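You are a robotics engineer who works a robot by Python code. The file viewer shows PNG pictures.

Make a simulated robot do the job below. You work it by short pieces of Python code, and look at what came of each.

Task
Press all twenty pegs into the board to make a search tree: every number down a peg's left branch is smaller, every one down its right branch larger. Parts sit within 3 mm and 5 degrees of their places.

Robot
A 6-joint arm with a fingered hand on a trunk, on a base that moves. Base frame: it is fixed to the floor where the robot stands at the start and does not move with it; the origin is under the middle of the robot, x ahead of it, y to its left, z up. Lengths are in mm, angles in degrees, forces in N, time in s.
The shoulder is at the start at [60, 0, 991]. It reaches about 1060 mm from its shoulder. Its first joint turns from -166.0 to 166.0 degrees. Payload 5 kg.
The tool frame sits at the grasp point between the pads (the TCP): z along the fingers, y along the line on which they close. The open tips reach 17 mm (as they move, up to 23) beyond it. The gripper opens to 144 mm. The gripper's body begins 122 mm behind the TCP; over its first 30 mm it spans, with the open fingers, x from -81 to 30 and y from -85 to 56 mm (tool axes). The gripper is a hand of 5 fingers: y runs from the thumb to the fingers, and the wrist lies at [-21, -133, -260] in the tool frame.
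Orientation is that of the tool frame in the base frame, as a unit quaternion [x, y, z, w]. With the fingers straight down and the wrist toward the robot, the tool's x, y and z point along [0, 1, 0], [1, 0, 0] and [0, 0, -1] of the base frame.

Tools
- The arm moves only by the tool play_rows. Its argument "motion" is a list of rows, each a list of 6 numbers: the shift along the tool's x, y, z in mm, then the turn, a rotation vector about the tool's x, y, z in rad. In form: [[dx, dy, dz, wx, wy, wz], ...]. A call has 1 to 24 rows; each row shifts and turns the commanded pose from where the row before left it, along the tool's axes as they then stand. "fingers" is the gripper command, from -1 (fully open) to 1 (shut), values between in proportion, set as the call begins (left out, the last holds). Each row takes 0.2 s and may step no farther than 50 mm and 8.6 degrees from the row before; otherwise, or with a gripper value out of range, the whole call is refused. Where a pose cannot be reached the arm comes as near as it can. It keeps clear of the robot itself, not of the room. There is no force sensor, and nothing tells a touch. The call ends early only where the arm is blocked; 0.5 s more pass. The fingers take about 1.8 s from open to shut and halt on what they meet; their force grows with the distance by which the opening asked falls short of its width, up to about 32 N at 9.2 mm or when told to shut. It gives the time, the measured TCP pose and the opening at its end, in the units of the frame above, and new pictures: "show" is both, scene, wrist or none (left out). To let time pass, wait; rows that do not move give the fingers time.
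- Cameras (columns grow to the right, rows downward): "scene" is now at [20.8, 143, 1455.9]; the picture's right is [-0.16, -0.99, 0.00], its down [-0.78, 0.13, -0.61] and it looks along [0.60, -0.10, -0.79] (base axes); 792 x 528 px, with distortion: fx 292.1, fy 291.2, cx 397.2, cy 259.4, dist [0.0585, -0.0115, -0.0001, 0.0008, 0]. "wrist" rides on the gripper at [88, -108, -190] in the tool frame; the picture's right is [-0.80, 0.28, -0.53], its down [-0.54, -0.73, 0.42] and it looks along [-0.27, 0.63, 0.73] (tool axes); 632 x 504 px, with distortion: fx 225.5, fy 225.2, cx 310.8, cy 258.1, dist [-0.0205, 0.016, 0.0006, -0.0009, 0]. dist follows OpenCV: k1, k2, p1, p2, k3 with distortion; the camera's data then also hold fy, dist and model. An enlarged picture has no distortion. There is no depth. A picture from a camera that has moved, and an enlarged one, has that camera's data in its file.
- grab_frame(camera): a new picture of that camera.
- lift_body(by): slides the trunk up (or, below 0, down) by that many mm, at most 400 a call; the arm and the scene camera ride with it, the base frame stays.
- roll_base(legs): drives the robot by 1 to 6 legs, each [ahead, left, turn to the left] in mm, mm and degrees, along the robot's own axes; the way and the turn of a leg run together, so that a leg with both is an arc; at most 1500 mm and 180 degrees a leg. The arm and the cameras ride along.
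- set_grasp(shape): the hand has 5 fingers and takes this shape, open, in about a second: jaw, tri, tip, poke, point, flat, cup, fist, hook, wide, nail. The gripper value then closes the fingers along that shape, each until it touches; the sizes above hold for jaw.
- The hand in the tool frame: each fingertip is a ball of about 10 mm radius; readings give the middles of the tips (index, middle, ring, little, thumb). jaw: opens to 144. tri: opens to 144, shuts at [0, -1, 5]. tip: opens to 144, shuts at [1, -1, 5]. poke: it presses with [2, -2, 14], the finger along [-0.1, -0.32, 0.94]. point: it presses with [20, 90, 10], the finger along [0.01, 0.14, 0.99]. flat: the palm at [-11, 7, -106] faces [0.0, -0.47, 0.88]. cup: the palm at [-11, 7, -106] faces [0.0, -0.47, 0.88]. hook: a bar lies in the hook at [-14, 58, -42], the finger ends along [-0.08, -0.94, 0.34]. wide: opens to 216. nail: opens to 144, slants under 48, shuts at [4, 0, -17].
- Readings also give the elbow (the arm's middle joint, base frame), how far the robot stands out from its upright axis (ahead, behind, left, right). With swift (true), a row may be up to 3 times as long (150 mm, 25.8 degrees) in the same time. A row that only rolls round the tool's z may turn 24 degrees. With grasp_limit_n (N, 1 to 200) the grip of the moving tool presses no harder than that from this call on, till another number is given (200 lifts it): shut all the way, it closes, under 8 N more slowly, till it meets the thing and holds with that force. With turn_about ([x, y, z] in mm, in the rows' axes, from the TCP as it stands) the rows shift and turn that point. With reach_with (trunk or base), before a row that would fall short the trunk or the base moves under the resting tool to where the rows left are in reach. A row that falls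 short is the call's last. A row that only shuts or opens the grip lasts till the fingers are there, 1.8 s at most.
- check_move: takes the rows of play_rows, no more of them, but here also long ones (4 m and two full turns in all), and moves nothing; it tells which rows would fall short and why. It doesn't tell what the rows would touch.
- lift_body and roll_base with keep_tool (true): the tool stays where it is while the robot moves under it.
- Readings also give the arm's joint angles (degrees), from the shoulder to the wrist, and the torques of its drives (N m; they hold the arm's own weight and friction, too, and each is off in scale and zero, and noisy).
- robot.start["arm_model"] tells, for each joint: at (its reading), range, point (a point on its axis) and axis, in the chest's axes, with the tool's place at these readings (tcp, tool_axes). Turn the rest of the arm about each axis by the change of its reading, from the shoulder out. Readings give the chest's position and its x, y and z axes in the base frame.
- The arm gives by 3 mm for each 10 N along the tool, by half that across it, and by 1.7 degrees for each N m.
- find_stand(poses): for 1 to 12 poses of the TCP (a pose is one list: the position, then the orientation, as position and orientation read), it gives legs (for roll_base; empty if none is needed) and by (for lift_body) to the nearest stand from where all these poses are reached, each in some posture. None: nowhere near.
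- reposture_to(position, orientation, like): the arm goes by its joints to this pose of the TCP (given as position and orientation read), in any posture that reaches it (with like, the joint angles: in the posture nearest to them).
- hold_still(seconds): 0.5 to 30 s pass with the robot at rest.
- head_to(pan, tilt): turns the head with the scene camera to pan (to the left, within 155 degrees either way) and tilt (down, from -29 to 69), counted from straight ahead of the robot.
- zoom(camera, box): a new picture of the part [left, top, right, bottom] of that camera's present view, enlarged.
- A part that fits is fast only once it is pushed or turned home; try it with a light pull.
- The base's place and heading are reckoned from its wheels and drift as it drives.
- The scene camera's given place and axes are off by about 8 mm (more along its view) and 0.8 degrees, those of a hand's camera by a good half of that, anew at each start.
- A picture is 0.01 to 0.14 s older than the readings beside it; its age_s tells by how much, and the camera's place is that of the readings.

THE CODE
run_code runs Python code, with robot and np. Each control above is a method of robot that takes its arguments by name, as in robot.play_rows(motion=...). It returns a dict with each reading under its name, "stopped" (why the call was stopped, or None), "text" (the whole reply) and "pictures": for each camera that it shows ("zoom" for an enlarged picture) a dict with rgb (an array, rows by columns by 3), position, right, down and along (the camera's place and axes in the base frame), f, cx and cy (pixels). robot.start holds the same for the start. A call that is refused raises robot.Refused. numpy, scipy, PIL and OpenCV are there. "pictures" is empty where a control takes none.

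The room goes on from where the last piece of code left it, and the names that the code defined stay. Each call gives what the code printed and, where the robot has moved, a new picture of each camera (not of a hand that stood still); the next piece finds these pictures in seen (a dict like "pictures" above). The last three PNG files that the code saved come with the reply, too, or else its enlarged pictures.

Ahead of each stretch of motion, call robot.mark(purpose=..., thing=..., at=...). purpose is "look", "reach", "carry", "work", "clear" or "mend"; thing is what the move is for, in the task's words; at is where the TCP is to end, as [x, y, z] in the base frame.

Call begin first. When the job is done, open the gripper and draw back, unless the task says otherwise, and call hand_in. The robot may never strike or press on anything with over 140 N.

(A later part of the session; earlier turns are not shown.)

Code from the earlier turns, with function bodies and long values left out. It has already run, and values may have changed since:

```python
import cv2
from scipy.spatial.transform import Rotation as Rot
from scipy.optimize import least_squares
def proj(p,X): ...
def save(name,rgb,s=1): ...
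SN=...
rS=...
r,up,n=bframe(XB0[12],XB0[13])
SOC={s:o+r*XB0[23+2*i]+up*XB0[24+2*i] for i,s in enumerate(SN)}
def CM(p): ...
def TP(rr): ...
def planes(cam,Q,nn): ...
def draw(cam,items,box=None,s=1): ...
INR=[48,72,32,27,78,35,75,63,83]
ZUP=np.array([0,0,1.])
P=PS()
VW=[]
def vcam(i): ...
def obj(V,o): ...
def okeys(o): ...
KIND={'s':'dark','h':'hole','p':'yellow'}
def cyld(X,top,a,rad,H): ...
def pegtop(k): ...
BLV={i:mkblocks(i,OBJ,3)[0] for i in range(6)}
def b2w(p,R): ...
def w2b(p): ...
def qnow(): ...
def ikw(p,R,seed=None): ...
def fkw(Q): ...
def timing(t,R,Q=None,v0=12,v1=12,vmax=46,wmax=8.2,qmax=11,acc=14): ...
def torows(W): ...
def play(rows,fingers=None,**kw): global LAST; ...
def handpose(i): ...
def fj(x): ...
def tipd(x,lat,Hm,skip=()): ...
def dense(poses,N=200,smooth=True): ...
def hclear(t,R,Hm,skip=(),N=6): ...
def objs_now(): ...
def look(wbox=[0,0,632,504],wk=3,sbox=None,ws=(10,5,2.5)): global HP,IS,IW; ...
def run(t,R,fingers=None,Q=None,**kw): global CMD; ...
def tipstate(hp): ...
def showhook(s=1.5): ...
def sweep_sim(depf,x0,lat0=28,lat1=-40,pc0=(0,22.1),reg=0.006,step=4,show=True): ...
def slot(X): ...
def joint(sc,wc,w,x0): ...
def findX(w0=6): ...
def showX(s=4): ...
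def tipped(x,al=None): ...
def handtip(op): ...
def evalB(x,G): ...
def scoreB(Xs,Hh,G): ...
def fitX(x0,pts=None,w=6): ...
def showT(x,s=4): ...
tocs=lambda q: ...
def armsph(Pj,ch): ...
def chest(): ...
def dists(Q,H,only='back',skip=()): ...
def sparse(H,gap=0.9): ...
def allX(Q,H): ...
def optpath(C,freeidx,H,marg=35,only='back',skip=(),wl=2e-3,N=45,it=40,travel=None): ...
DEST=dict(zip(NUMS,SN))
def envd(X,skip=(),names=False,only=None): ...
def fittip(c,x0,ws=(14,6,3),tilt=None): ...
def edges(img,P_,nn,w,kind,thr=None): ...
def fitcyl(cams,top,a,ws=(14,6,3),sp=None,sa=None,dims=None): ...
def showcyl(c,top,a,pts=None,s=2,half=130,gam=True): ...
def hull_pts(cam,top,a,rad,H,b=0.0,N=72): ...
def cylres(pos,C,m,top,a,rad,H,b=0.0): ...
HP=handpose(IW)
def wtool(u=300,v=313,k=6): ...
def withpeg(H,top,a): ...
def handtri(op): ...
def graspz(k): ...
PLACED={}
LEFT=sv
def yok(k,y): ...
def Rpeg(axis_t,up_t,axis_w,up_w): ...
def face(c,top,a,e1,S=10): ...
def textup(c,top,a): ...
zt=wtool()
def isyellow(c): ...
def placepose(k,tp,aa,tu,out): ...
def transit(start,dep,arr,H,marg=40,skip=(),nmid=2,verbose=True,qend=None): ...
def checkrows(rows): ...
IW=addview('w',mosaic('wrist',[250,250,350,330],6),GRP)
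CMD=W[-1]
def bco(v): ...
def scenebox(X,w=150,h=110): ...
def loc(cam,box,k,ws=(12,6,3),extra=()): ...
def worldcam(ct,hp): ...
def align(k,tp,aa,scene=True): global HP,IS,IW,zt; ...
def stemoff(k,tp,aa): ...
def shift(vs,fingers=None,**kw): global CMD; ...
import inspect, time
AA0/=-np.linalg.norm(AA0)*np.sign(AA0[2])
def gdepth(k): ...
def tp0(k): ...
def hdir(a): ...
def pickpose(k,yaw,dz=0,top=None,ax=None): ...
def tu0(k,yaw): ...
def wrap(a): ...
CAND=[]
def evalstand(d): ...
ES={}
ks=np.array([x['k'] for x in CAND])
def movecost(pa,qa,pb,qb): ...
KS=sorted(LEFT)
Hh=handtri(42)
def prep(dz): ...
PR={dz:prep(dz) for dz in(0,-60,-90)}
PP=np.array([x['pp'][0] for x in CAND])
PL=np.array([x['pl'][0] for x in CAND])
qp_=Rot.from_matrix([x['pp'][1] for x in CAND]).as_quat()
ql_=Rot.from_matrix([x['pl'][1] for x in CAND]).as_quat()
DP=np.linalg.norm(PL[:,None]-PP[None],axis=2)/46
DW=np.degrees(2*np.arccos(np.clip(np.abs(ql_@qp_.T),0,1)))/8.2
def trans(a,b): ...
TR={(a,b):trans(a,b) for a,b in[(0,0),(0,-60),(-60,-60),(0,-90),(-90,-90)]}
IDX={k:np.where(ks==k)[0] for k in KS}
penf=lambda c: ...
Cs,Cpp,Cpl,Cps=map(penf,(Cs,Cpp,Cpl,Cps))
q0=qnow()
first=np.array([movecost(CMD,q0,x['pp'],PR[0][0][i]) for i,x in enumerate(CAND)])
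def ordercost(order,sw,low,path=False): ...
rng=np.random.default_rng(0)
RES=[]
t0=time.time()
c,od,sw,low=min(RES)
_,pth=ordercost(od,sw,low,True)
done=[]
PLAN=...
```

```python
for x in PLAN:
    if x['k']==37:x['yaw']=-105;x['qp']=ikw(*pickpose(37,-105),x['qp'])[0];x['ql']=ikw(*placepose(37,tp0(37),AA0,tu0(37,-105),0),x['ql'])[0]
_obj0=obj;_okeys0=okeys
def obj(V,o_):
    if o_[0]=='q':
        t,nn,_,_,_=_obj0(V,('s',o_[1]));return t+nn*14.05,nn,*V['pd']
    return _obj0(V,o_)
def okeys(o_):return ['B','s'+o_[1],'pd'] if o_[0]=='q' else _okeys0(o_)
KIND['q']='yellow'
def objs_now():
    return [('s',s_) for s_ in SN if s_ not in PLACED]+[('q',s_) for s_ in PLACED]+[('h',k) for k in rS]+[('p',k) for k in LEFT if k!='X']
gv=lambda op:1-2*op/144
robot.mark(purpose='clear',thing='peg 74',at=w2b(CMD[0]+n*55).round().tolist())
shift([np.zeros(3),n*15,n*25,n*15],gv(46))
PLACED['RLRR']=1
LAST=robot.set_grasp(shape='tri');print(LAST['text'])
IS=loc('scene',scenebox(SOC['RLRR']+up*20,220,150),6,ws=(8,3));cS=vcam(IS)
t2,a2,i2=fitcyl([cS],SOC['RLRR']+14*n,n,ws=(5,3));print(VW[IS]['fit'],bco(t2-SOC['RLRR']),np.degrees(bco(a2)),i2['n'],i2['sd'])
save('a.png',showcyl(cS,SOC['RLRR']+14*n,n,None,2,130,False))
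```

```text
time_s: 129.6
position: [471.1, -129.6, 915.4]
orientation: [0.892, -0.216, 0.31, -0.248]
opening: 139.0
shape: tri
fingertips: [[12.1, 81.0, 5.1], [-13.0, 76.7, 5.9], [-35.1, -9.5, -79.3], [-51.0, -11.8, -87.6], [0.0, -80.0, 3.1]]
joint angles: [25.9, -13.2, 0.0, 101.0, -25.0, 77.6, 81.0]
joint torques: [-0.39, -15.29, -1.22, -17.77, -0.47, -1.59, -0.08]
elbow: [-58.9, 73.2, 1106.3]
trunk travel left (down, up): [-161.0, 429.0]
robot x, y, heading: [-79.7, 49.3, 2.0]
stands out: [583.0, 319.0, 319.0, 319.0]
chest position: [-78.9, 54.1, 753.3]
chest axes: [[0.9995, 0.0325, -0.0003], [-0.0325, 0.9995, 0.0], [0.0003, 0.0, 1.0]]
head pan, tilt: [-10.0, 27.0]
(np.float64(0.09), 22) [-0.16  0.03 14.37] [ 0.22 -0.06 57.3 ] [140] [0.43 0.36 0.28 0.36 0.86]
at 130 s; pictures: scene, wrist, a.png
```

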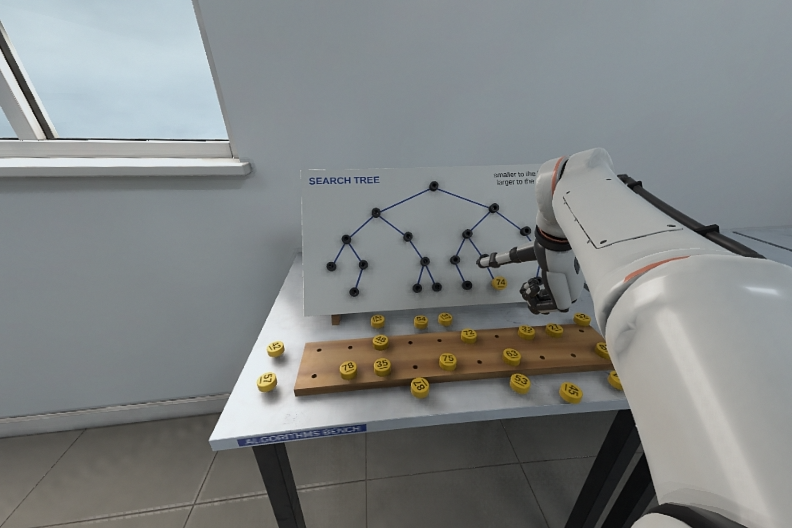

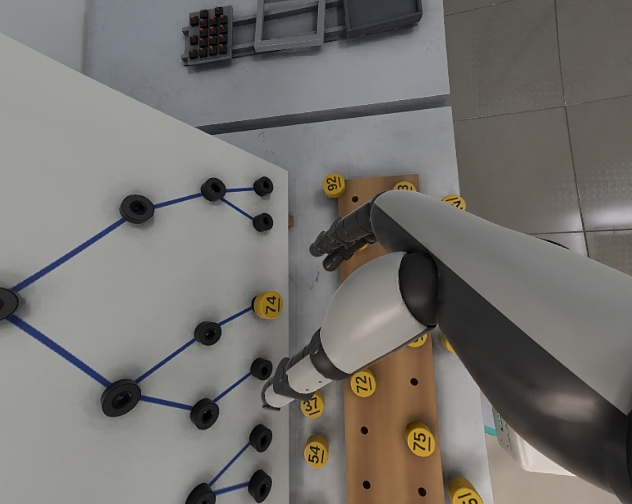

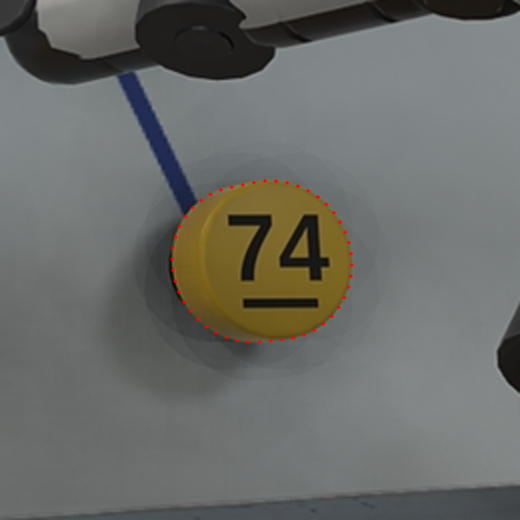

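```python
def planreach(x,H=None,dep=True,start=None,marg=38):
    k=x['k'];start=CMD if start is None else start;H=handtri(46) if H is None else H
    arr=[pickpose(k,x['yaw'],80),pickpose(k,x['yaw'],16)]
    if 'off' in x:arr=[(a[0]+x['off']*s_,a[1]) for a,s_ in zip(arr,(5,1))]
    Q,d,sm=transit(start,[(start[0]+n*35,start[1])] if dep else [],arr,H,marg=marg,skip=(k,),qend=x['qp'],verbose=False)
    t,R,_=fkw(Q);t=t+np.linspace(1,0,len(t))[:,None]*(start[0]-t[0]);W=timing(t,R,Q,v0=18,v1=10)
    print('reach',k,'rows',len(W)-1,'clear',d[::6].round(),'min',d.min().round(1),'smin',round(sm),'q',Q[0].round(),Q[-1].round());W[0]=start;W[-1]=arr[-1]
    return W,d,sm
def go(W,fingers=None,**kw):
    global CMD
    rows=torows(W);c=robot.check_move(motion=rows[:24])
    if 'short' in c['text'] and 'none' not in c['text'].lower():print(c['text'])
    play(rows,fingers,**kw);CMD=W[-1]
x=PLAN[0];W,d,sm=planreach(x,handtri(110));print(robot.check_move(motion=torows(W)[:24]))
```

```text
reach 75 rows 12 clear [36. 37. 38. 36. 41. 43. 42. 47. 52. 58. 62. 63. 57. 27.] min 19.8 smin 82 q [ 26. -13. 101. -25.  78.  81.] [-17.  -7. 103. -82. 133.  69.]
{'stopped': None, 'text': 'every row is in reach\nfingertips at the last pose, as now bent (base frame): [[347.0, -38.0, 848.0], [324.0, -29.0, 847.0], [323.0, 64.0, 930.0], [309.0, 69.0, 939.0], [371.0, 123.0, 845.0]]', 'every row is in reach': '', 'fingertips at the last pose, as now bent (base frame)': [[347.0, -38.0, 848.0], [324.0, -29.0, 847.0], [323.0, 64.0, 930.0], [309.0, 69.0, 939.0], [371.0, 123.0, 845.0]], 'pictures': {}}
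at 130 s; pictures: scene, wrist
```

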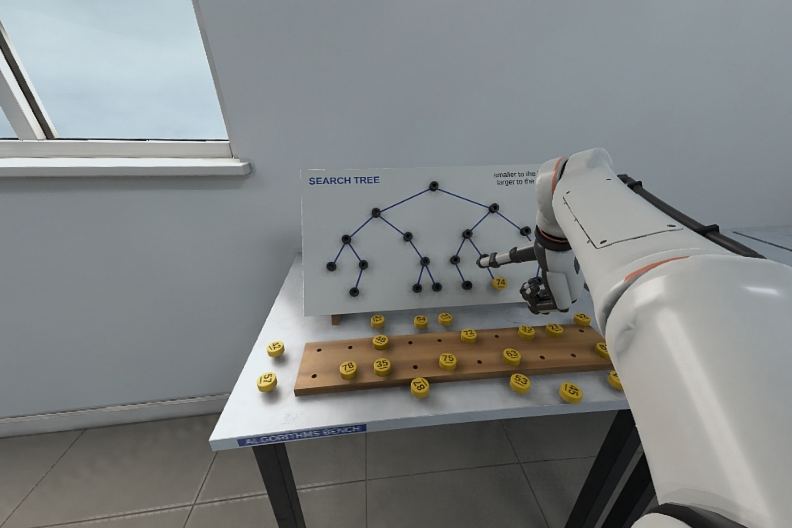

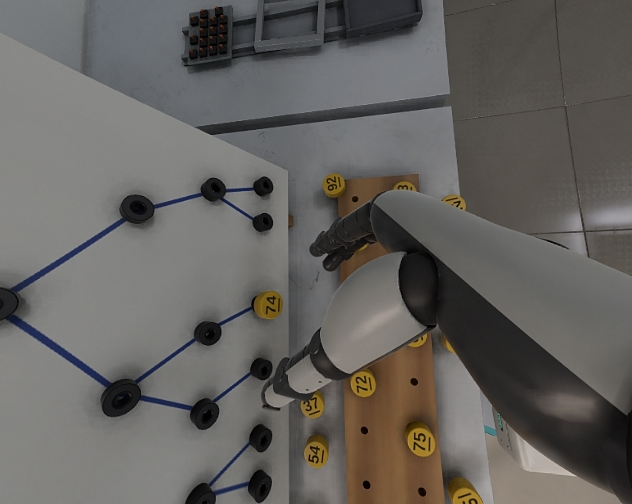

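```python
def go(W,fingers=None,**kw):
    global CMD
    rows=torows(W);c=robot.check_move(motion=rows[:24])
    if not c['text'].startswith('every row is in reach'):print(c['text']);raise RuntimeError('check')
    play(rows,fingers,**kw);CMD=W[-1]
def look_pick(x,show=True):
    global HP,IW,zt
    k=x['k'];IW=loc('wrist',[0,0,632,504],3);HP=handpose(IW);zt=wtool();cw=worldcam(zt,HP)
    t0_,a0_=obj(P.v,('p',k))[:2];t1,a1,inf=fitcyl([cw],t0_,a0_,ws=(10,5,3),sa=.3 if k!=92 else 2)
    want=pickpose(k,x['yaw'],0,top=t0_);e=want[0]-HP[0]
    print('wrist',VW[IW]['fit'],'hand-cmd',(HP[0]-CMD[0]).round(2),np.degrees(Rot.from_matrix(HP[1]@CMD[1].T).as_rotvec()).round(2),'| peg-map',(t1-t0_).round(2),inf['n'],inf['med'],inf['sd'][:3],'| to go',e.round(2),'| open',LAST['opening'],LAST['fingertips'][:2],LAST['fingertips'][4])
    if show:save('a.png',showcyl(cw,t0_,a0_,inf['pts'][0],1.2,200,False))
    return e,t1-t0_
robot.mark(purpose='reach',thing='peg 75',at=w2b(pickpose(75,x['yaw'])[0]).round().tolist())
go(W,gv(42));e,dm=look_pick(x)
```

```text
wrist (np.float64(0.14), 28) hand-cmd [ 1.24 -1.34 -1.14] [-0.14  0.19 -0.36] | peg-map [0.06 0.16 0.16] [110] 0.16 [0.07 0.06 0.13] | to go [ -1.24   1.34 -14.86] | open 41.3 [[11.8, 31.2, 6.6], [-13.0, 30.8, 5.7]] [-0.1, -32.1, 4.1]
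at 133 s; pictures: scene, wrist, a.png
```

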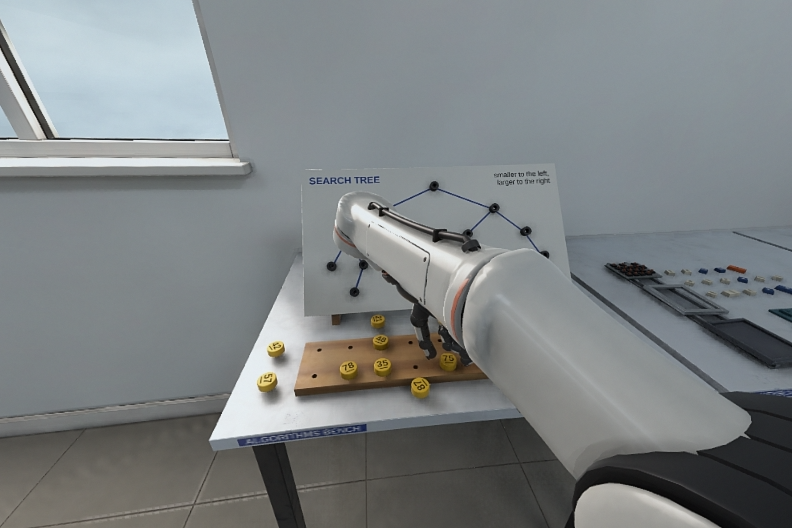

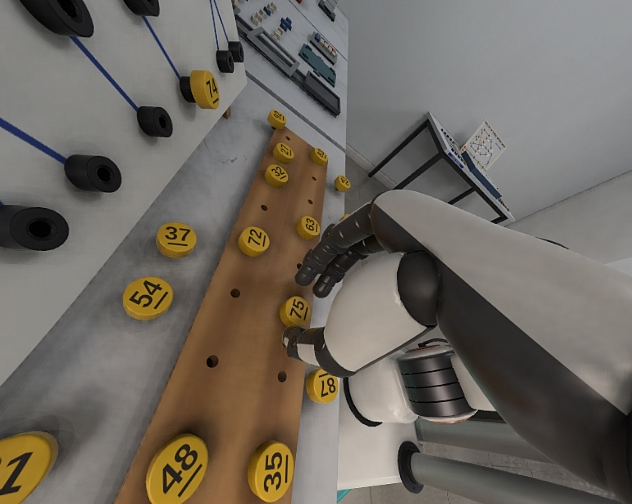

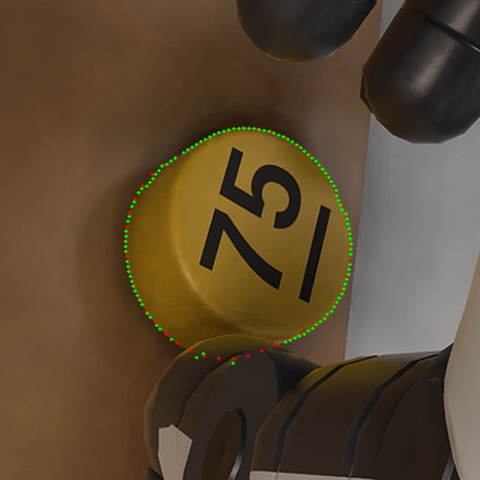

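```python
robot.mark(purpose='reach',thing='peg 75',at=w2b(pickpose(75,x['yaw'])[0]).round().tolist())
e2=e+[0,0,0.9]
shift([np.array([e2[0],e2[1],e2[2]*.45]),np.array([0,0,e2[2]*.55])]);print(LAST['fingertips'])
e,dm=look_pick(x)
```

```text
[[11.8, 31.2, 6.6], [-13.0, 30.8, 5.7], [-35.1, -9.5, -79.3], [-51.9, -12.1, -88.0], [-0.1, -32.1, 4.1]]
wrist (np.float64(0.14), 27) hand-cmd [ 1.58 -0.47  0.16] [ 0.01  0.11 -0.37] | peg-map [0.15 0.23 0.36] [113] 0.14 [0.07 0.05 0.14] | to go [-0.33 -0.87 -2.2 ] | open 41.3 [[11.8, 31.2, 6.6], [-13.0, 30.8, 5.7]] [-0.1, -32.1, 4.1]
at 133 s; pictures: scene, wrist, a.png
```

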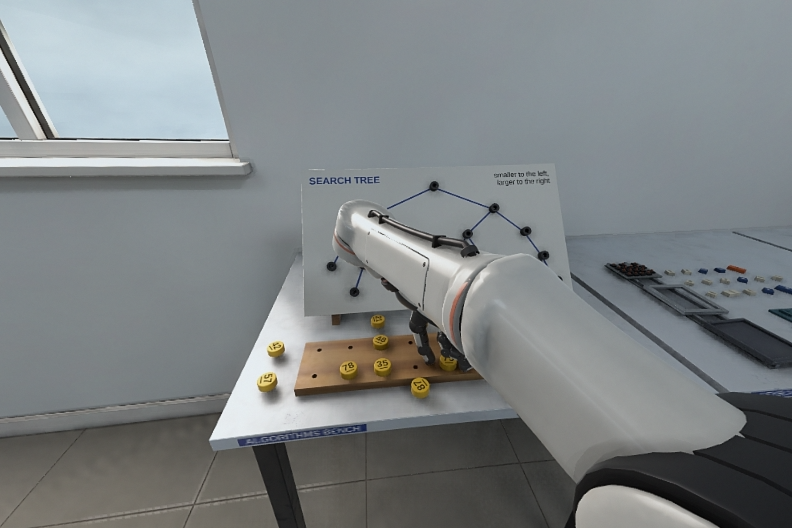

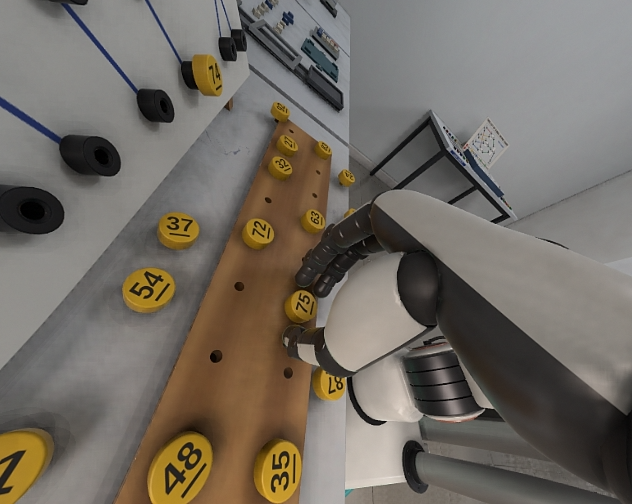

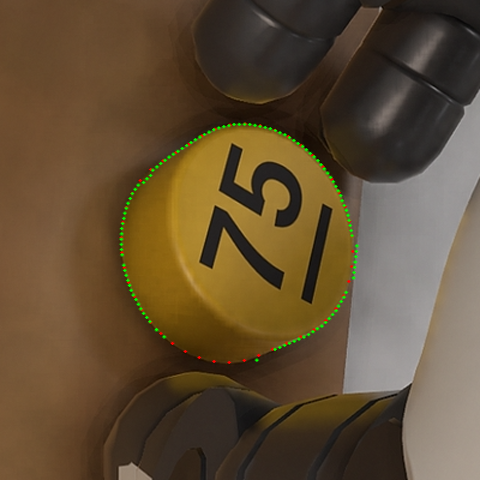

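```python
def rd():return b2w(*TP(LAST))
print('read-cmd',(rd()[0]-CMD[0]).round(2))
shift([np.array([e[0],e[1],-0.7]),np.zeros(3)],1,grasp_limit_n=15)
def inhand(x,tp=None,aa=None,world=True):
    global zt,HP,IW
    k=x['k'];zt=wtool();tp=tp0(k) if tp is None else tp;aa=AA0 if aa is None else aa
    tp,aa,inf=fitcyl([zt],tp,aa,ws=(14,6,3));tu,ti=textup(zt,tp,aa)
    t0_=tu0(k,x['yaw']);da=None if tu is None else np.degrees(np.arctan2(np.cross(t0_,tu)@aa,t0_@tu))
    print('held',tp.round(2),'tilt',np.degrees(aa-AA0)[:2].round(1),inf['n'],inf['med'],inf['sd'],'text',None if da is None else round(da,1),ti,'| open',LAST['opening'],LAST['fingertips'][:2],LAST['fingertips'][4])
    save('a.png',showcyl(zt,tp,aa,inf['pts'][0],1.2,200,False));return tp,aa,tu
tp,aa,tu=inhand(x);IW=loc('wrist',[0,0,632,504],3,extra=[('p',75)]);HP=handpose(IW);print('hand-cmd',HP[0]-CMD[0],'read-cmd',(rd()[0]-CMD[0]).round(2),'peg moved',HP[0]+HP[1]@tp-pegtop(75),np.degrees(HP[1]@aa)[:2])
```

```text
read-cmd [ 0.87  2.12 -0.63]
held [-0.53 -0.29  3.06] tilt [0.3 0.6] [88] 0.18 [0.06 0.08 0.18 0.37 0.38] text 0.3 (8.84, 0.02, [0.56, 4.53]) | open 22.0 [[12.6, 19.9, 7.1], [-12.9, 20.9, 6.0]] [0.6, -24.6, 3.6]
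hand-cmd [ 1.92 -1.31  0.9 ] read-cmd [ 1.14 -0.51  0.87] peg moved [0.36 1.16 0.57] [ 0.26 -0.7 ]
at 134 s; pictures: scene, wrist, a.png
```

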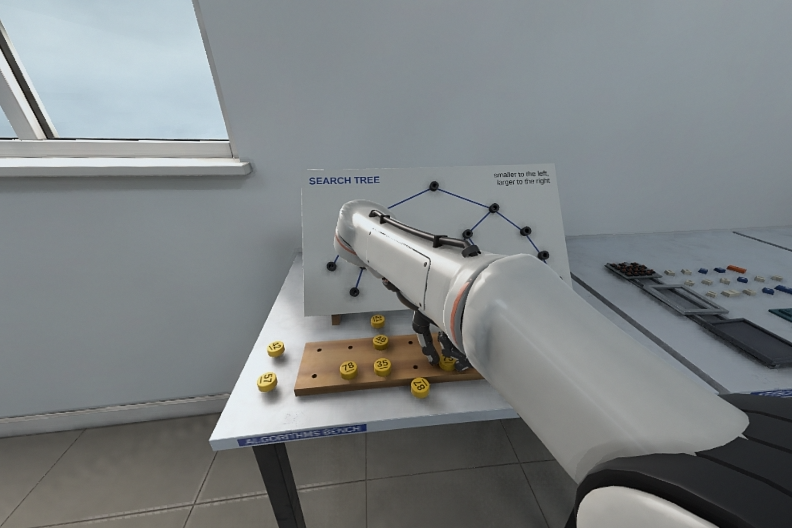

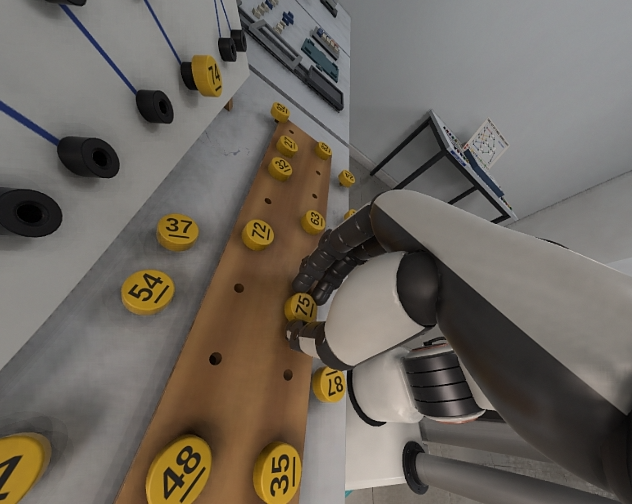

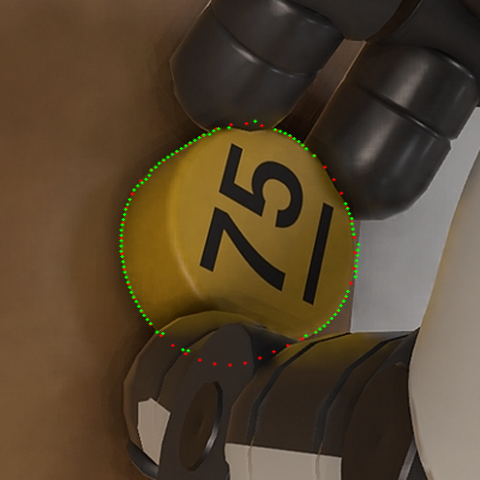

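```python
def plancarry(x,tp,aa,tu,start=None,marg=36,first=None):
    k=x['k'];start=CMD if start is None else start;H=withpeg(handtri(24),tp,aa)
    first=[ZUP*13] if first is None else first
    pre=[start]+[(start[0]+v,start[1]) for v in first];s1=pre[-1];arr=[placepose(k,tp,aa,tu,75),placepose(k,tp,aa,tu,20.3)]
    Q,d,sm=transit(s1,[(s1[0]+ZUP*45+x.get('off',np.zeros(3))*6,s1[1])],arr,H,marg=marg,skip=(k,DEST[k]),qend=x['ql'],verbose=False)
    t,R,_=fkw(Q);W=timing(t,R,Q,v0=20,v1=5);W[0]=s1;W[-1]=arr[-1];W=pre[:-1]+W
    print('carry',k,'rows',len(W)-1,'clear',d[::6].round(),'min',d.min().round(1),'smin',round(sm),'q',Q[0].round(),Q[-1].round(),'qmax',np.abs(Q).max(0).round())
    return W,d,sm
def carry(x,tp,aa,tu,first=None,dmin=8):
    k=x['k'];W,d,sm=plancarry(x,tp,aa,tu,first=first)
    assert d[3:].min()>dmin and sm>25
    robot.mark(purpose='carry',thing='peg %d'%k,at=w2b(placepose(k,tp,aa,tu,0)[0]).round().tolist())
    go(W);LEFT.discard(k);print('open',LAST['opening'],'read-cmd',bco(rd()[0]-CMD[0]).round(2))
carry(x,tp,aa,tu)
tp,aa=align(75,tp,aa)
```

```text
carry 75 rows 16 clear [  1.  35.  74. 104. 145. 159. 164. 156. 146. 133. 120.  96.  67.  33.] min 0.9 smin 89 q [-17.  -7. 103. -82. 132.  70.] [  9.  -3.  86. -63.  64. 105.] qmax [ 17.  15. 103.  88. 136. 105.]
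open 21.9 read-cmd [-0.18 -0.55  0.38]
wrist (np.float64(0.09), 6) hand-cmd [1.77 1.93 0.46] | held [-0.75 -1.11  3.04] [-0.01  0.01 -1.  ] [87] 0.14 | stem tip off [2.08 1.61 9.47] tilt [-2.55  0.38]
both  (np.float64(0.08), 6) [84, 0] 0.12 | stem tip off [2.07 1.56 9.47] tilt [-2.47  0.56]
at 138 s; pictures: scene, wrist, a.png
```

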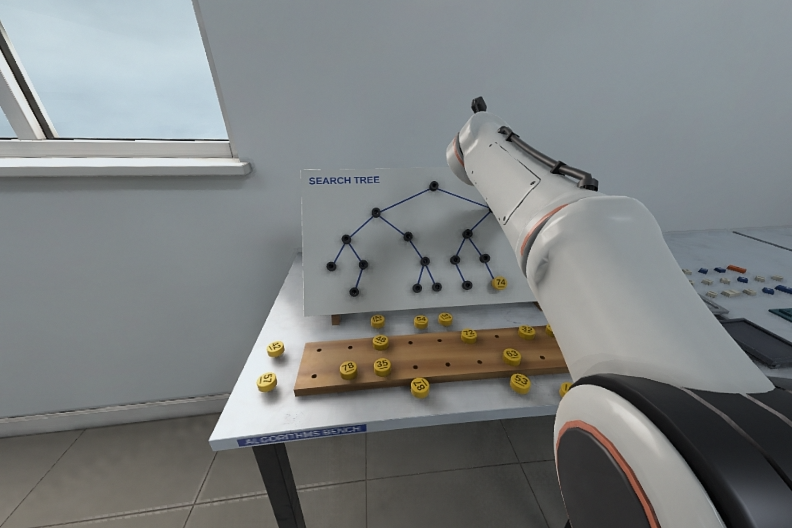

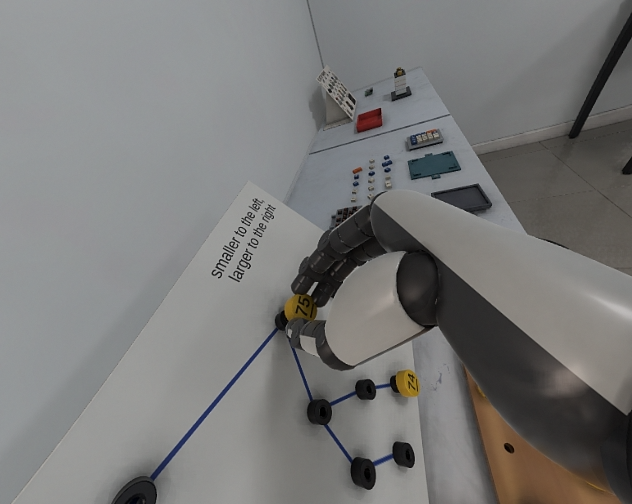

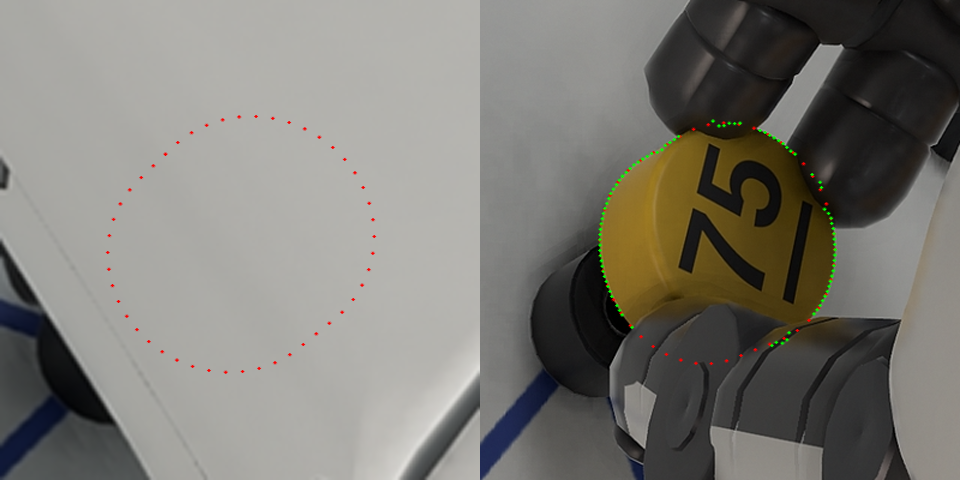

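```python
def locw(extra=(),k=4):
    """hand pose from the hand camera, with the scatter of the TCP"""
    global HP,IW
    IW=i=loc('wrist',[0,0,632,504],k,extra=extra);HP=handpose(i);key=('v',i);v0=P.v[key].copy()
    f=lambda:np.concatenate([fn(P.v) for _,fn,_ in BLV[i]]);r0=f();J=[];G=[]
    for j in range(6):
        P.v[key][j]+=1e-3;J.append((f()-r0)/1e-3);G.append((handpose(i)[0]-HP[0])/1e-3);P.v[key][:]=v0
    J=np.array(J).T;w=1/(1+(r0/.6)**2);C=np.linalg.inv(J.T@(J*w[:,None])/8+np.diag(1/P.sig[key]**2));G=np.array(G).T
    VW[i]['v']['rgb']=None;BLV[i]=None
    return G@C@G.T
def sockfit(cw,s_,ptop,pa):
    """offset of the target socket in the board's plane, from its free outline"""
    off=np.zeros(2);sd_=P.v['sd']
    for w_ in(10,5,3):
        top=SOC[s_]+off[0]*r+off[1]*up;Pp,nn=hull_pts(cw,top,n,sd_[0],sd_[1],0,120);Qp,gd=edges(cw['rgb'],Pp,nn,w_,'dark')
        hullp=hull_pts(cw,ptop,pa,*P.v['pd'],60)[0].astype(np.float32)
        gd&=np.array([cv2.pointPolygonTest(cv2.convexHull(hullp),(float(a),float(b)),True)<-6 for a,b in Qp])
        uv=(Qp+nn*5).round().astype(int).clip(0,np.array(cw['rgb'].shape[1::-1])-1);px=cw['rgb'][uv[:,1],uv[:,0]].astype(float);gd&=(px.min(1)>70)
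        if gd.sum()<10:return None,None,Qp[gd]
        m=planes(cw,Qp[gd],nn[gd]);sc=cw['f']/((top-cw['position'])@cw['along'])
        s=least_squares(lambda y:np.r_[cylres(cw['position'],CM(cw),m,SOC[s_]+y[0]*r+y[1]*up,n,sd_[0],sd_[1],0)*sc,y/3],off,loss='cauchy',f_scale=.6);off=s.x
    return off,(int(gd.sum()),round(float(np.median(np.abs(s.fun))),2)),Qp[gd]
def align2(x,tp,aa,sock=True,show=True):
    global zt,SOFF
    k=x['k'];s_=DEST[k];C=locw(extra=[('s',s_)]);zt=wtool();tp,aa,inf=fitcyl([zt],tp,aa,ws=(10,5,3));tu,ti=textup(zt,tp,aa)
    top,a=HP[0]+HP[1]@tp,HP[1]@aa;B=np.array([r,up,n]);cw=worldcam(zt,HP);txt=None if tu is None else round(np.degrees(np.arctan2(-(HP[1]@tu)@r,(HP[1]@tu)@up)),1)
    print('wrist',VW[IW]['fit'],'sd',np.sqrt(np.diag(B@C@B.T)).round(2),'hand-cmd',bco(HP[0]-CMD[0]),'| held',tp,np.degrees(aa[:2]).round(1),inf['n'],inf['med'],'| STEM',bco(top-a*25.3-SOC[s_]),'head',bco(top-n*14-SOC[s_]),'tilt',np.degrees(bco(a)[:2]).round(1),'text',txt)
    its=[(hull_pts(cw,top,a,*P.v['pd'],48)[0],(255,0,0)),(hull_pts(cw,SOC[s_],n,*P.v['sd'][:2],0,48)[0],(255,0,0))];SOFF=None
    if sock:
        SOFF,si,pts=sockfit(cw,s_,top,a);print('socket seen at',SOFF,si)
        if len(pts):its.append((pts,(0,255,0)))
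    if show:save('a.png',draw(cw,its,[60,60,560,460],1))
    return tp,aa,tu
tp,aa,tu=align2(x,tp,aa)
```

```text
wrist (np.float64(0.12), 6) sd [0.16 0.26 0.36] hand-cmd [1.81 1.96 0.39] | held [-0.75 -1.11  2.99] [-0.8  0.7] [88] 0.13 | STEM [2.04 1.69 9.44] head [ 0.99  1.81 20.72] tilt [-2.4  0.3] text -76.2
socket seen at [ 0.14 -0.03] (24, 0.16)
at 138 s; pictures: a.png
```

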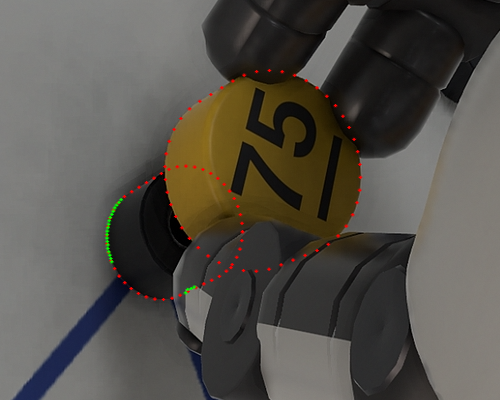

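```python
def corr_pose(x,tp,aa,out,tu=None,extra=None):
    """commanded pose that brings the held peg square over its socket, head 'out' mm from home"""
    k=x['k'];a=HP[1]@aa;ax=np.cross(a,n);dR=Rot.from_rotvec(ax/np.linalg.norm(ax)*np.arcsin(np.linalg.norm(ax))).as_matrix()
    if tu is not None:
        t_=dR@HP[1]@tu;dR=Rot.from_rotvec(n*np.arctan2(np.cross(t_,up)@n,t_@up)).as_matrix()@dR
    goal=SOC[DEST[k]]+n*(14.05+out)+(0 if extra is None else extra);pw=goal-dR@HP[1]@tp
    return CMD[0]+pw-HP[0],dR@CMD[1]
def moveto(poses,fingers=None,**kw):
    global CMD
    play(torows([CMD]+poses),fingers,**kw);CMD=poses[-1]
robot.mark(purpose='carry',thing='peg 75',at=w2b(placepose(75,tp0(75),AA0,tu0(75,x['yaw']),0)[0]).round().tolist())
moveto([corr_pose(x,tp,aa,16),corr_pose(x,tp,aa,13.8)])
tp,aa,_=align2(x,tp,aa)
```

```text
wrist (np.float64(0.12), 7) sd [0.11 0.14 0.25] hand-cmd [ 1.43  1.25 -0.27] | held [-0.78 -1.08  3.11] [-0.6  0.4] [94] 0.15 | STEM [-0.34 -0.88  1.77] head [-0.37 -0.75 13.07] tilt [-0.1  0.3] text -76.0
socket seen at [ 0.06 -0.04] (22, 0.15)
at 139 s; pictures: scene, wrist, a.png
```

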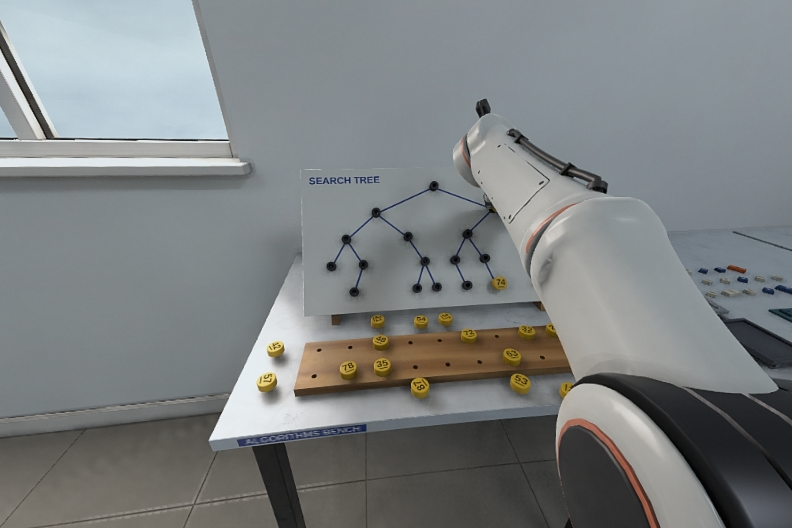

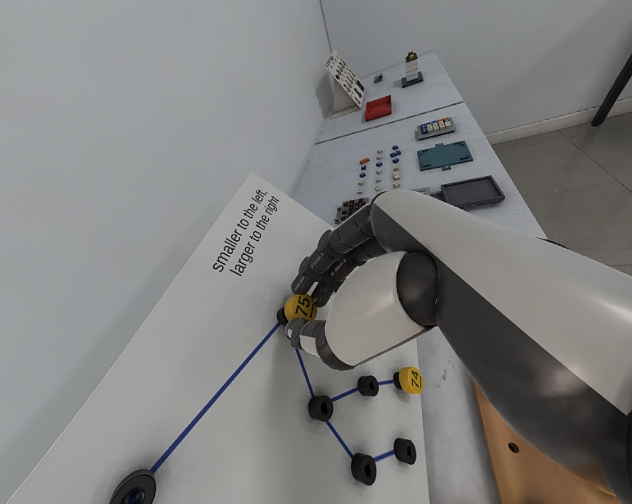

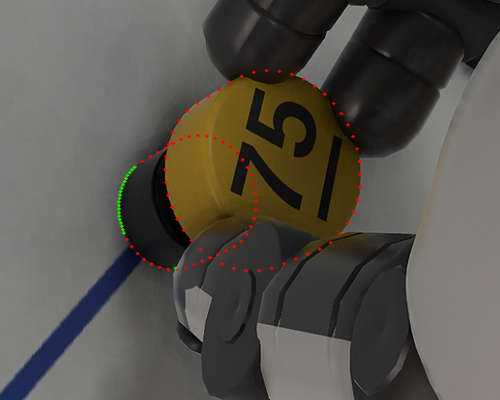

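```python
robot.mark(purpose='work',thing='peg 75',at=w2b(placepose(75,tp0(75),AA0,tu0(75,x['yaw']),0)[0]).round().tolist())
moveto([corr_pose(x,tp,aa,12.6),corr_pose(x,tp,aa,9.5),corr_pose(x,tp,aa,4.5)])
tp,aa,_=align2(x,tp,aa)
```

```text
wrist (np.float64(0.1), 6) sd [0.15 0.26 0.35] hand-cmd [1.79 1.   0.78] | held [-0.86 -1.12  3.01] [-0.8  0.6] [87] 0.13 | STEM [ 0.29 -0.13 -5.6 ] head [ 0.32 -0.32  5.7 ] tilt [ 0.1 -0.4] text -77.2
socket seen at [ 0.07 -0.12] (15, 0.1)
at 140 s; pictures: scene, wrist, a.png
```

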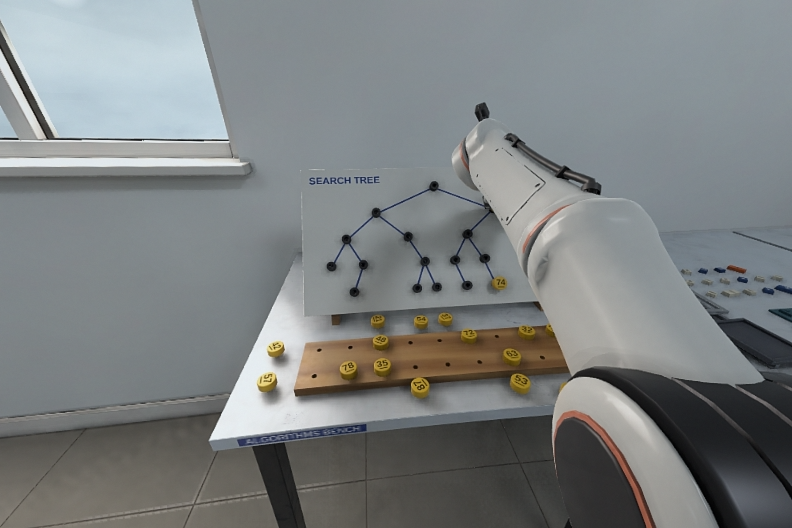

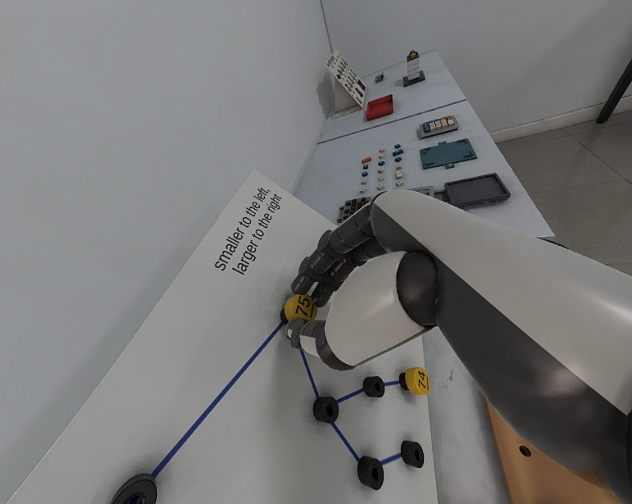

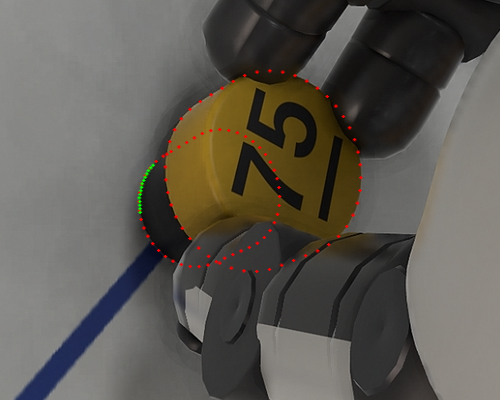

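```python
shift([-n*4,-n*3.5,-n*2.7])
tp,aa,_=align2(x,tp,aa,sock=False);print(LAST['opening'],LAST['fingertips'])
```

```text
wrist (np.float64(0.12), 6) sd [0.15 0.26 0.34] hand-cmd [1.71 1.11 5.17] | held [-0.71 -0.96  2.87] [-0.3  1.6] [89] 0.12 | STEM [ -0.05  -0.07 -11.26] head [ 0.41 -0.07  0.03] tilt [1.1 0. ] text -76.6
21.4 [[11.5, 19.5, 5.6], [-13.2, 19.3, 5.9], [-35.8, -6.6, -92.8], [-52.2, -8.1, -100.4], [0.7, -24.2, 3.7]]
at 140 s; pictures: scene, wrist, a.png
```

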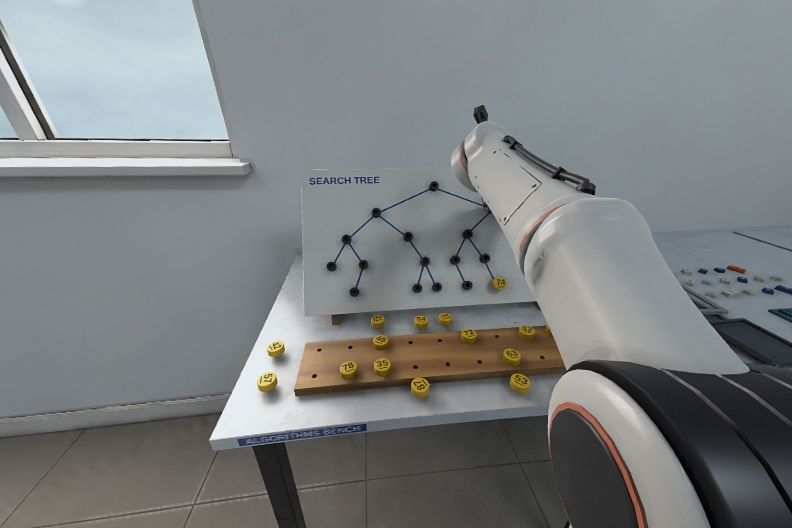

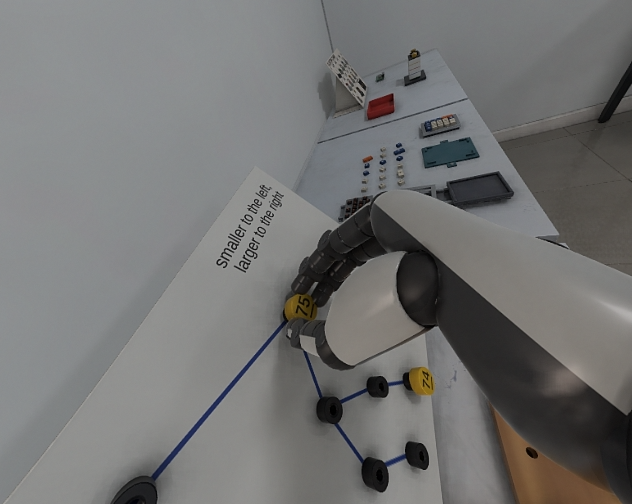

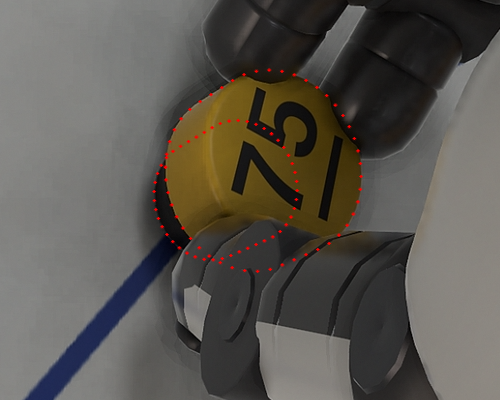

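```python
def pull(x,tp,aa,back):
    k=x['k'];robot.mark(purpose='work',thing='peg %d'%k,at=w2b(CMD[0]+n*back).round().tolist())
    shift([n*back*.6,n*back*.4]);tp,aa,_=align2(x,tp,aa,sock=False,show=False);return tp,aa,(HP[0]+HP[1]@tp-SOC[DEST[k]])@n-14.05
def letgo(x,op=42):
    k=x['k'];robot.mark(purpose='clear',thing='peg %d'%k,at=w2b(CMD[0]+n*30).round().tolist())
    shift([np.zeros(3),n*12,n*18],gv(op));PLACED[DEST[k]]=1
    locw(extra=[('q',DEST[k])],k=3);cw=worldcam(wtool(290,318),HP);s0=SOC[DEST[k]]+14.05*n
    t1,a1,inf=fitcyl([cw],s0,n,ws=(8,4,3));tu,ti=textup(cw,t1,a1)
    print('free peg',k,'off',bco(t1-s0).round(2),'tilt',np.degrees(bco(a1)[:2]).round(1),inf['n'],'text',None if tu is None else round(np.degrees(np.arctan2(-tu@r,tu@up)),1),ti)
    save('b.png',showcyl(cw,s0,n,None,1,170,False))
tp,aa,h=pull(x,tp,aa,6.2)
if h<0.6:letgo(x)
```

```text
wrist (np.float64(0.12), 6) sd [0.15 0.26 0.34] hand-cmd [ 1.68  0.97 -0.71] | held [-0.54 -1.02  3.22] [-0.2  1.4] [89] 0.12 | STEM [ -0.04  -0.11 -11.29] head [ 0.34 -0.04  0.01] tilt [0.8 0.2] text -75.9
free peg 75 off [ 0.2  -0.09 -0.05] tilt [0.8 0.1] [116] text 1.3 (8.98, 0.14, [0.55, 4.49])
at 143 s; pictures: scene, wrist, b.png
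```

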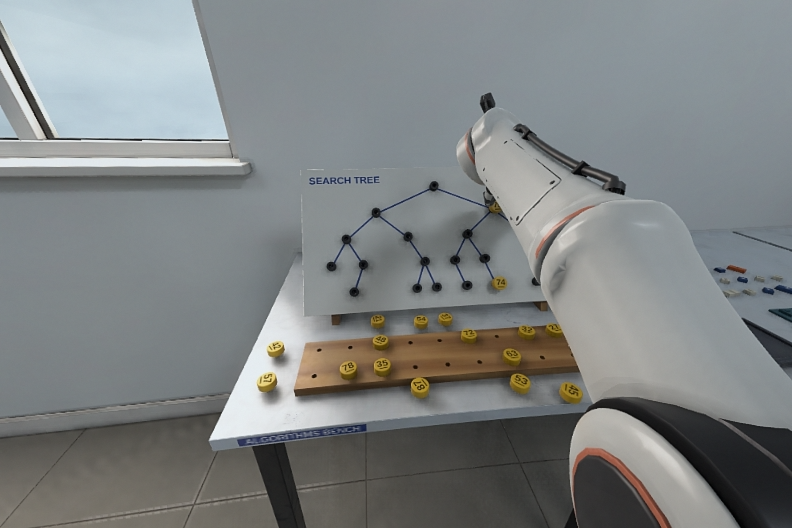

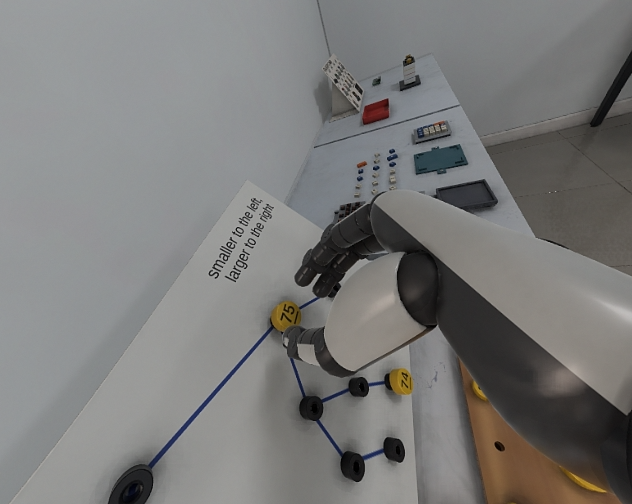

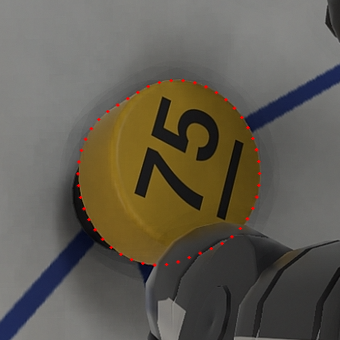

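```python
ims=[]
for s_,(u,v) in(('RL',(311,408)),('RLL',(352,463)),('root',(135,470))):
    cw=worldcam(wtool(u,v),HP);U,V=np.meshgrid(np.linspace(-14,14,420),np.linspace(14,-14,420));X=SOC[s_]+U[...,None]*r+V[...,None]*up
    uv=proj(cw,X.reshape(-1,3)).reshape(420,420,2).astype(np.float32);im=cv2.remap(cw['rgb'],uv[...,0],uv[...,1],cv2.INTER_CUBIC);im=(np.clip(im/70.,0,1)**.8*255).astype(np.uint8)
    for rad in(4,5,6):
        for a in np.linspace(0,6.28,16,endpoint=False):cv2.circle(im,(int(210+rad*15*np.cos(a)),int(210+rad*15*np.sin(a))),1,(255,0,0),-1)
    ims.append(im)
save('a.png',np.hstack(ims))
```

```text
at 143 s; pictures: a.png
```

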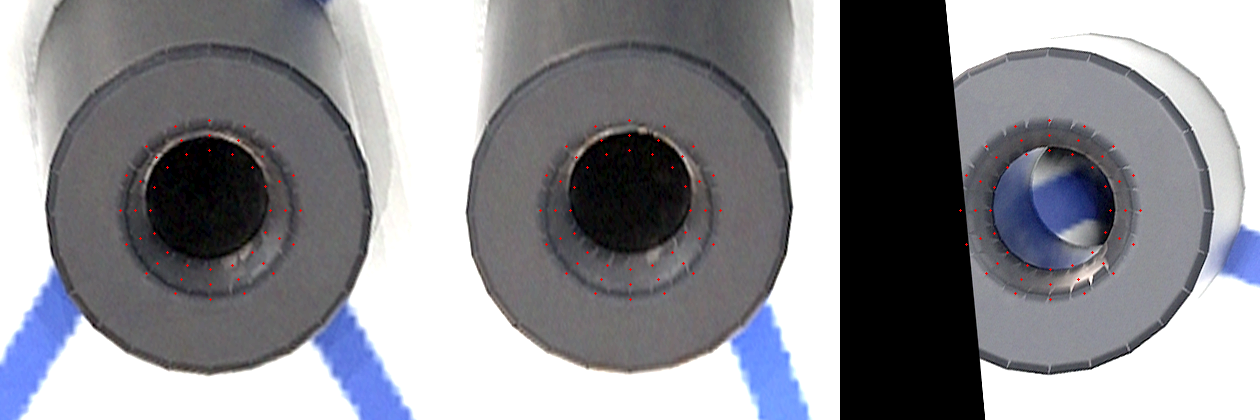

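```python
def tp0(k):
    rack=k in INR or k==92;return np.array([-0.6,0.0 if rack else 0.7,2.6 if rack else 0.6])
LOG=[]
def planreach(x,H=None,dep=True,start=None,marg=38):
    k=x['k'];start=CMD if start is None else start;H=handtri(46) if H is None else H
    arr=[pickpose(k,x['yaw'],85),pickpose(k,x['yaw'],x.get('pre',10))]
    if 'off' in x:arr=[(a[0]+x['off']*s_,a[1]) for a,s_ in zip(arr,(5,1))]
    arr=[(a[0]-POFF,a[1]) for a in arr]
    Q,d,sm=transit(start,[(start[0]+n*35,start[1])] if dep else [],arr,H,marg=marg,skip=(k,),qend=x['qp'],verbose=False)
    t,R,_=fkw(Q);W=timing(t,R,Q,v0=18,v1=6);W[0]=start;W[-1]=arr[-1]
    Hs=handtri(x.get('op',42));X=np.einsum('nij,kj->nki',R,Hs[:,:3])+t[:,None]+POFF;own=(cyld(X,pegtop(k),ZUP,16,14)-Hs[:,3]).min()
    print('reach',k,'rows',len(W)-1,'clear',d[::6].round(),'min',d.min().round(1),'own',own.round(1),'smin',round(sm),'q',Q[0].round(),Q[-1].round(),'qmax',np.abs(Q).max(0).round())
    return W,d,sm,own
POFF=np.array([1.3,-0.6,0.])
def look_pick(x,show=True):
    global zt
    k=x['k'];C=locw(k=3);zt=wtool();cw=worldcam(zt,HP)
    t0_,a0_=obj(P.v,('p',k))[:2];t1,a1,inf=fitcyl([cw],t0_,a0_,ws=(10,5,3),sa=.3 if k!=92 else 2);dm=t1-t0_
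    ry=(t1-cw['position']);ry/=ry[2];t1=t1-ry*dm[2]   # slide along the sight line to the known height
    want=pickpose(k,x['yaw'],0,top=t1);e=want[0]+(want[1]-HP[1])@tp0(k)-HP[0];LOG.append((k,'pick',CMD,HP,rd()))
    print('wrist',VW[IW]['fit'],'sd',np.sqrt(np.diag(C)).round(2),'hand-cmd',(HP[0]-CMD[0]).round(2),'| peg-map',dm.round(2),inf['n'],inf['med'],'| TO GO',e.round(2),'| open',LAST['opening'])
    if show:save('a.png',showcyl(cw,t0_,a0_,inf['pts'][0],1,170,False))
    assert np.linalg.norm(dm)<2.5 and inf['n'][0]>50,'peg not where expected'
    return e
def reach(x,dmin=12,**kw):
    k=x['k'];W,d,sm,own=planreach(x,**kw);assert d[:-8].min()>dmin and sm>25 and own>2.5,'path'
    robot.mark(purpose='reach',thing='peg %d'%k,at=w2b(pickpose(k,x['yaw'])[0]).round().tolist());go(W,gv(x.get('op',42)))
    return look_pick(x)
def grip(x,e):
    k=x['k'];rack=k in INR or k==92
    shift([np.array([e[0],e[1],e[2]*.6]),np.array([0,0,e[2]*.4])]);e=look_pick(x,False)
    assert np.hypot(e[0],e[1])<2 and abs(e[2])<2,'off centre'
    if np.hypot(e[0],e[1])>(1.2 if rack else .7) or e[2]<-1.2:shift([e,np.zeros(3)],1,grasp_limit_n=15 if rack else 4)
    else:shift([np.zeros(3)],1,grasp_limit_n=15 if rack else 4)
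    tp,aa,tu=inhand(x);t0_=tu0(k,x['yaw'])
    if tu is None or tu@t0_<np.cos(np.radians(10)):tu=t0_
    return tp,aa,tu
x=PLAN[1];e=reach(x);tp,aa,tu=grip(x,e)
```

```text
reach 72 rows 13 clear [25. 40. 49. 55. 63. 75. 81. 77. 78. 75. 76. 79. 65. 25.] min 17.0 own 6.6 smin 94 q [ 10.  -5.  87. -58.  61. 102.] [ -7.  -7. 104. -72. 105.  61.] qmax [ 10.   9. 104.  76. 111. 102.]
wrist (np.float64(0.12), 22) sd [0.04 0.07 0.1 ] hand-cmd [ 1.66 -0.96 -1.06] | peg-map [0.13 0.34 0.49] [128] 0.13 | TO GO [-0.43  0.4  -8.94] | open 41.2
wrist (np.float64(0.12), 19) sd [0.05 0.07 0.1 ] hand-cmd [ 1.32 -0.76  0.83] | peg-map [0.12 0.32 0.43] [118] 0.12 | TO GO [ 0.35 -0.2  -1.89] | open 41.2
held [-0.68 -0.56  3.05] tilt [0.4 0.5] [103] 0.13 [0.03 0.05 0.1  0.18 0.16] text 5.9 (8.88, 0.09, [0.53, 4.49]) | open 21.5 [[13.0, 18.9, 7.3], [-13.2, 21.7, 5.7]] [0.2, -27.1, 5.1]
at 148 s; pictures: scene, wrist, a.png
```

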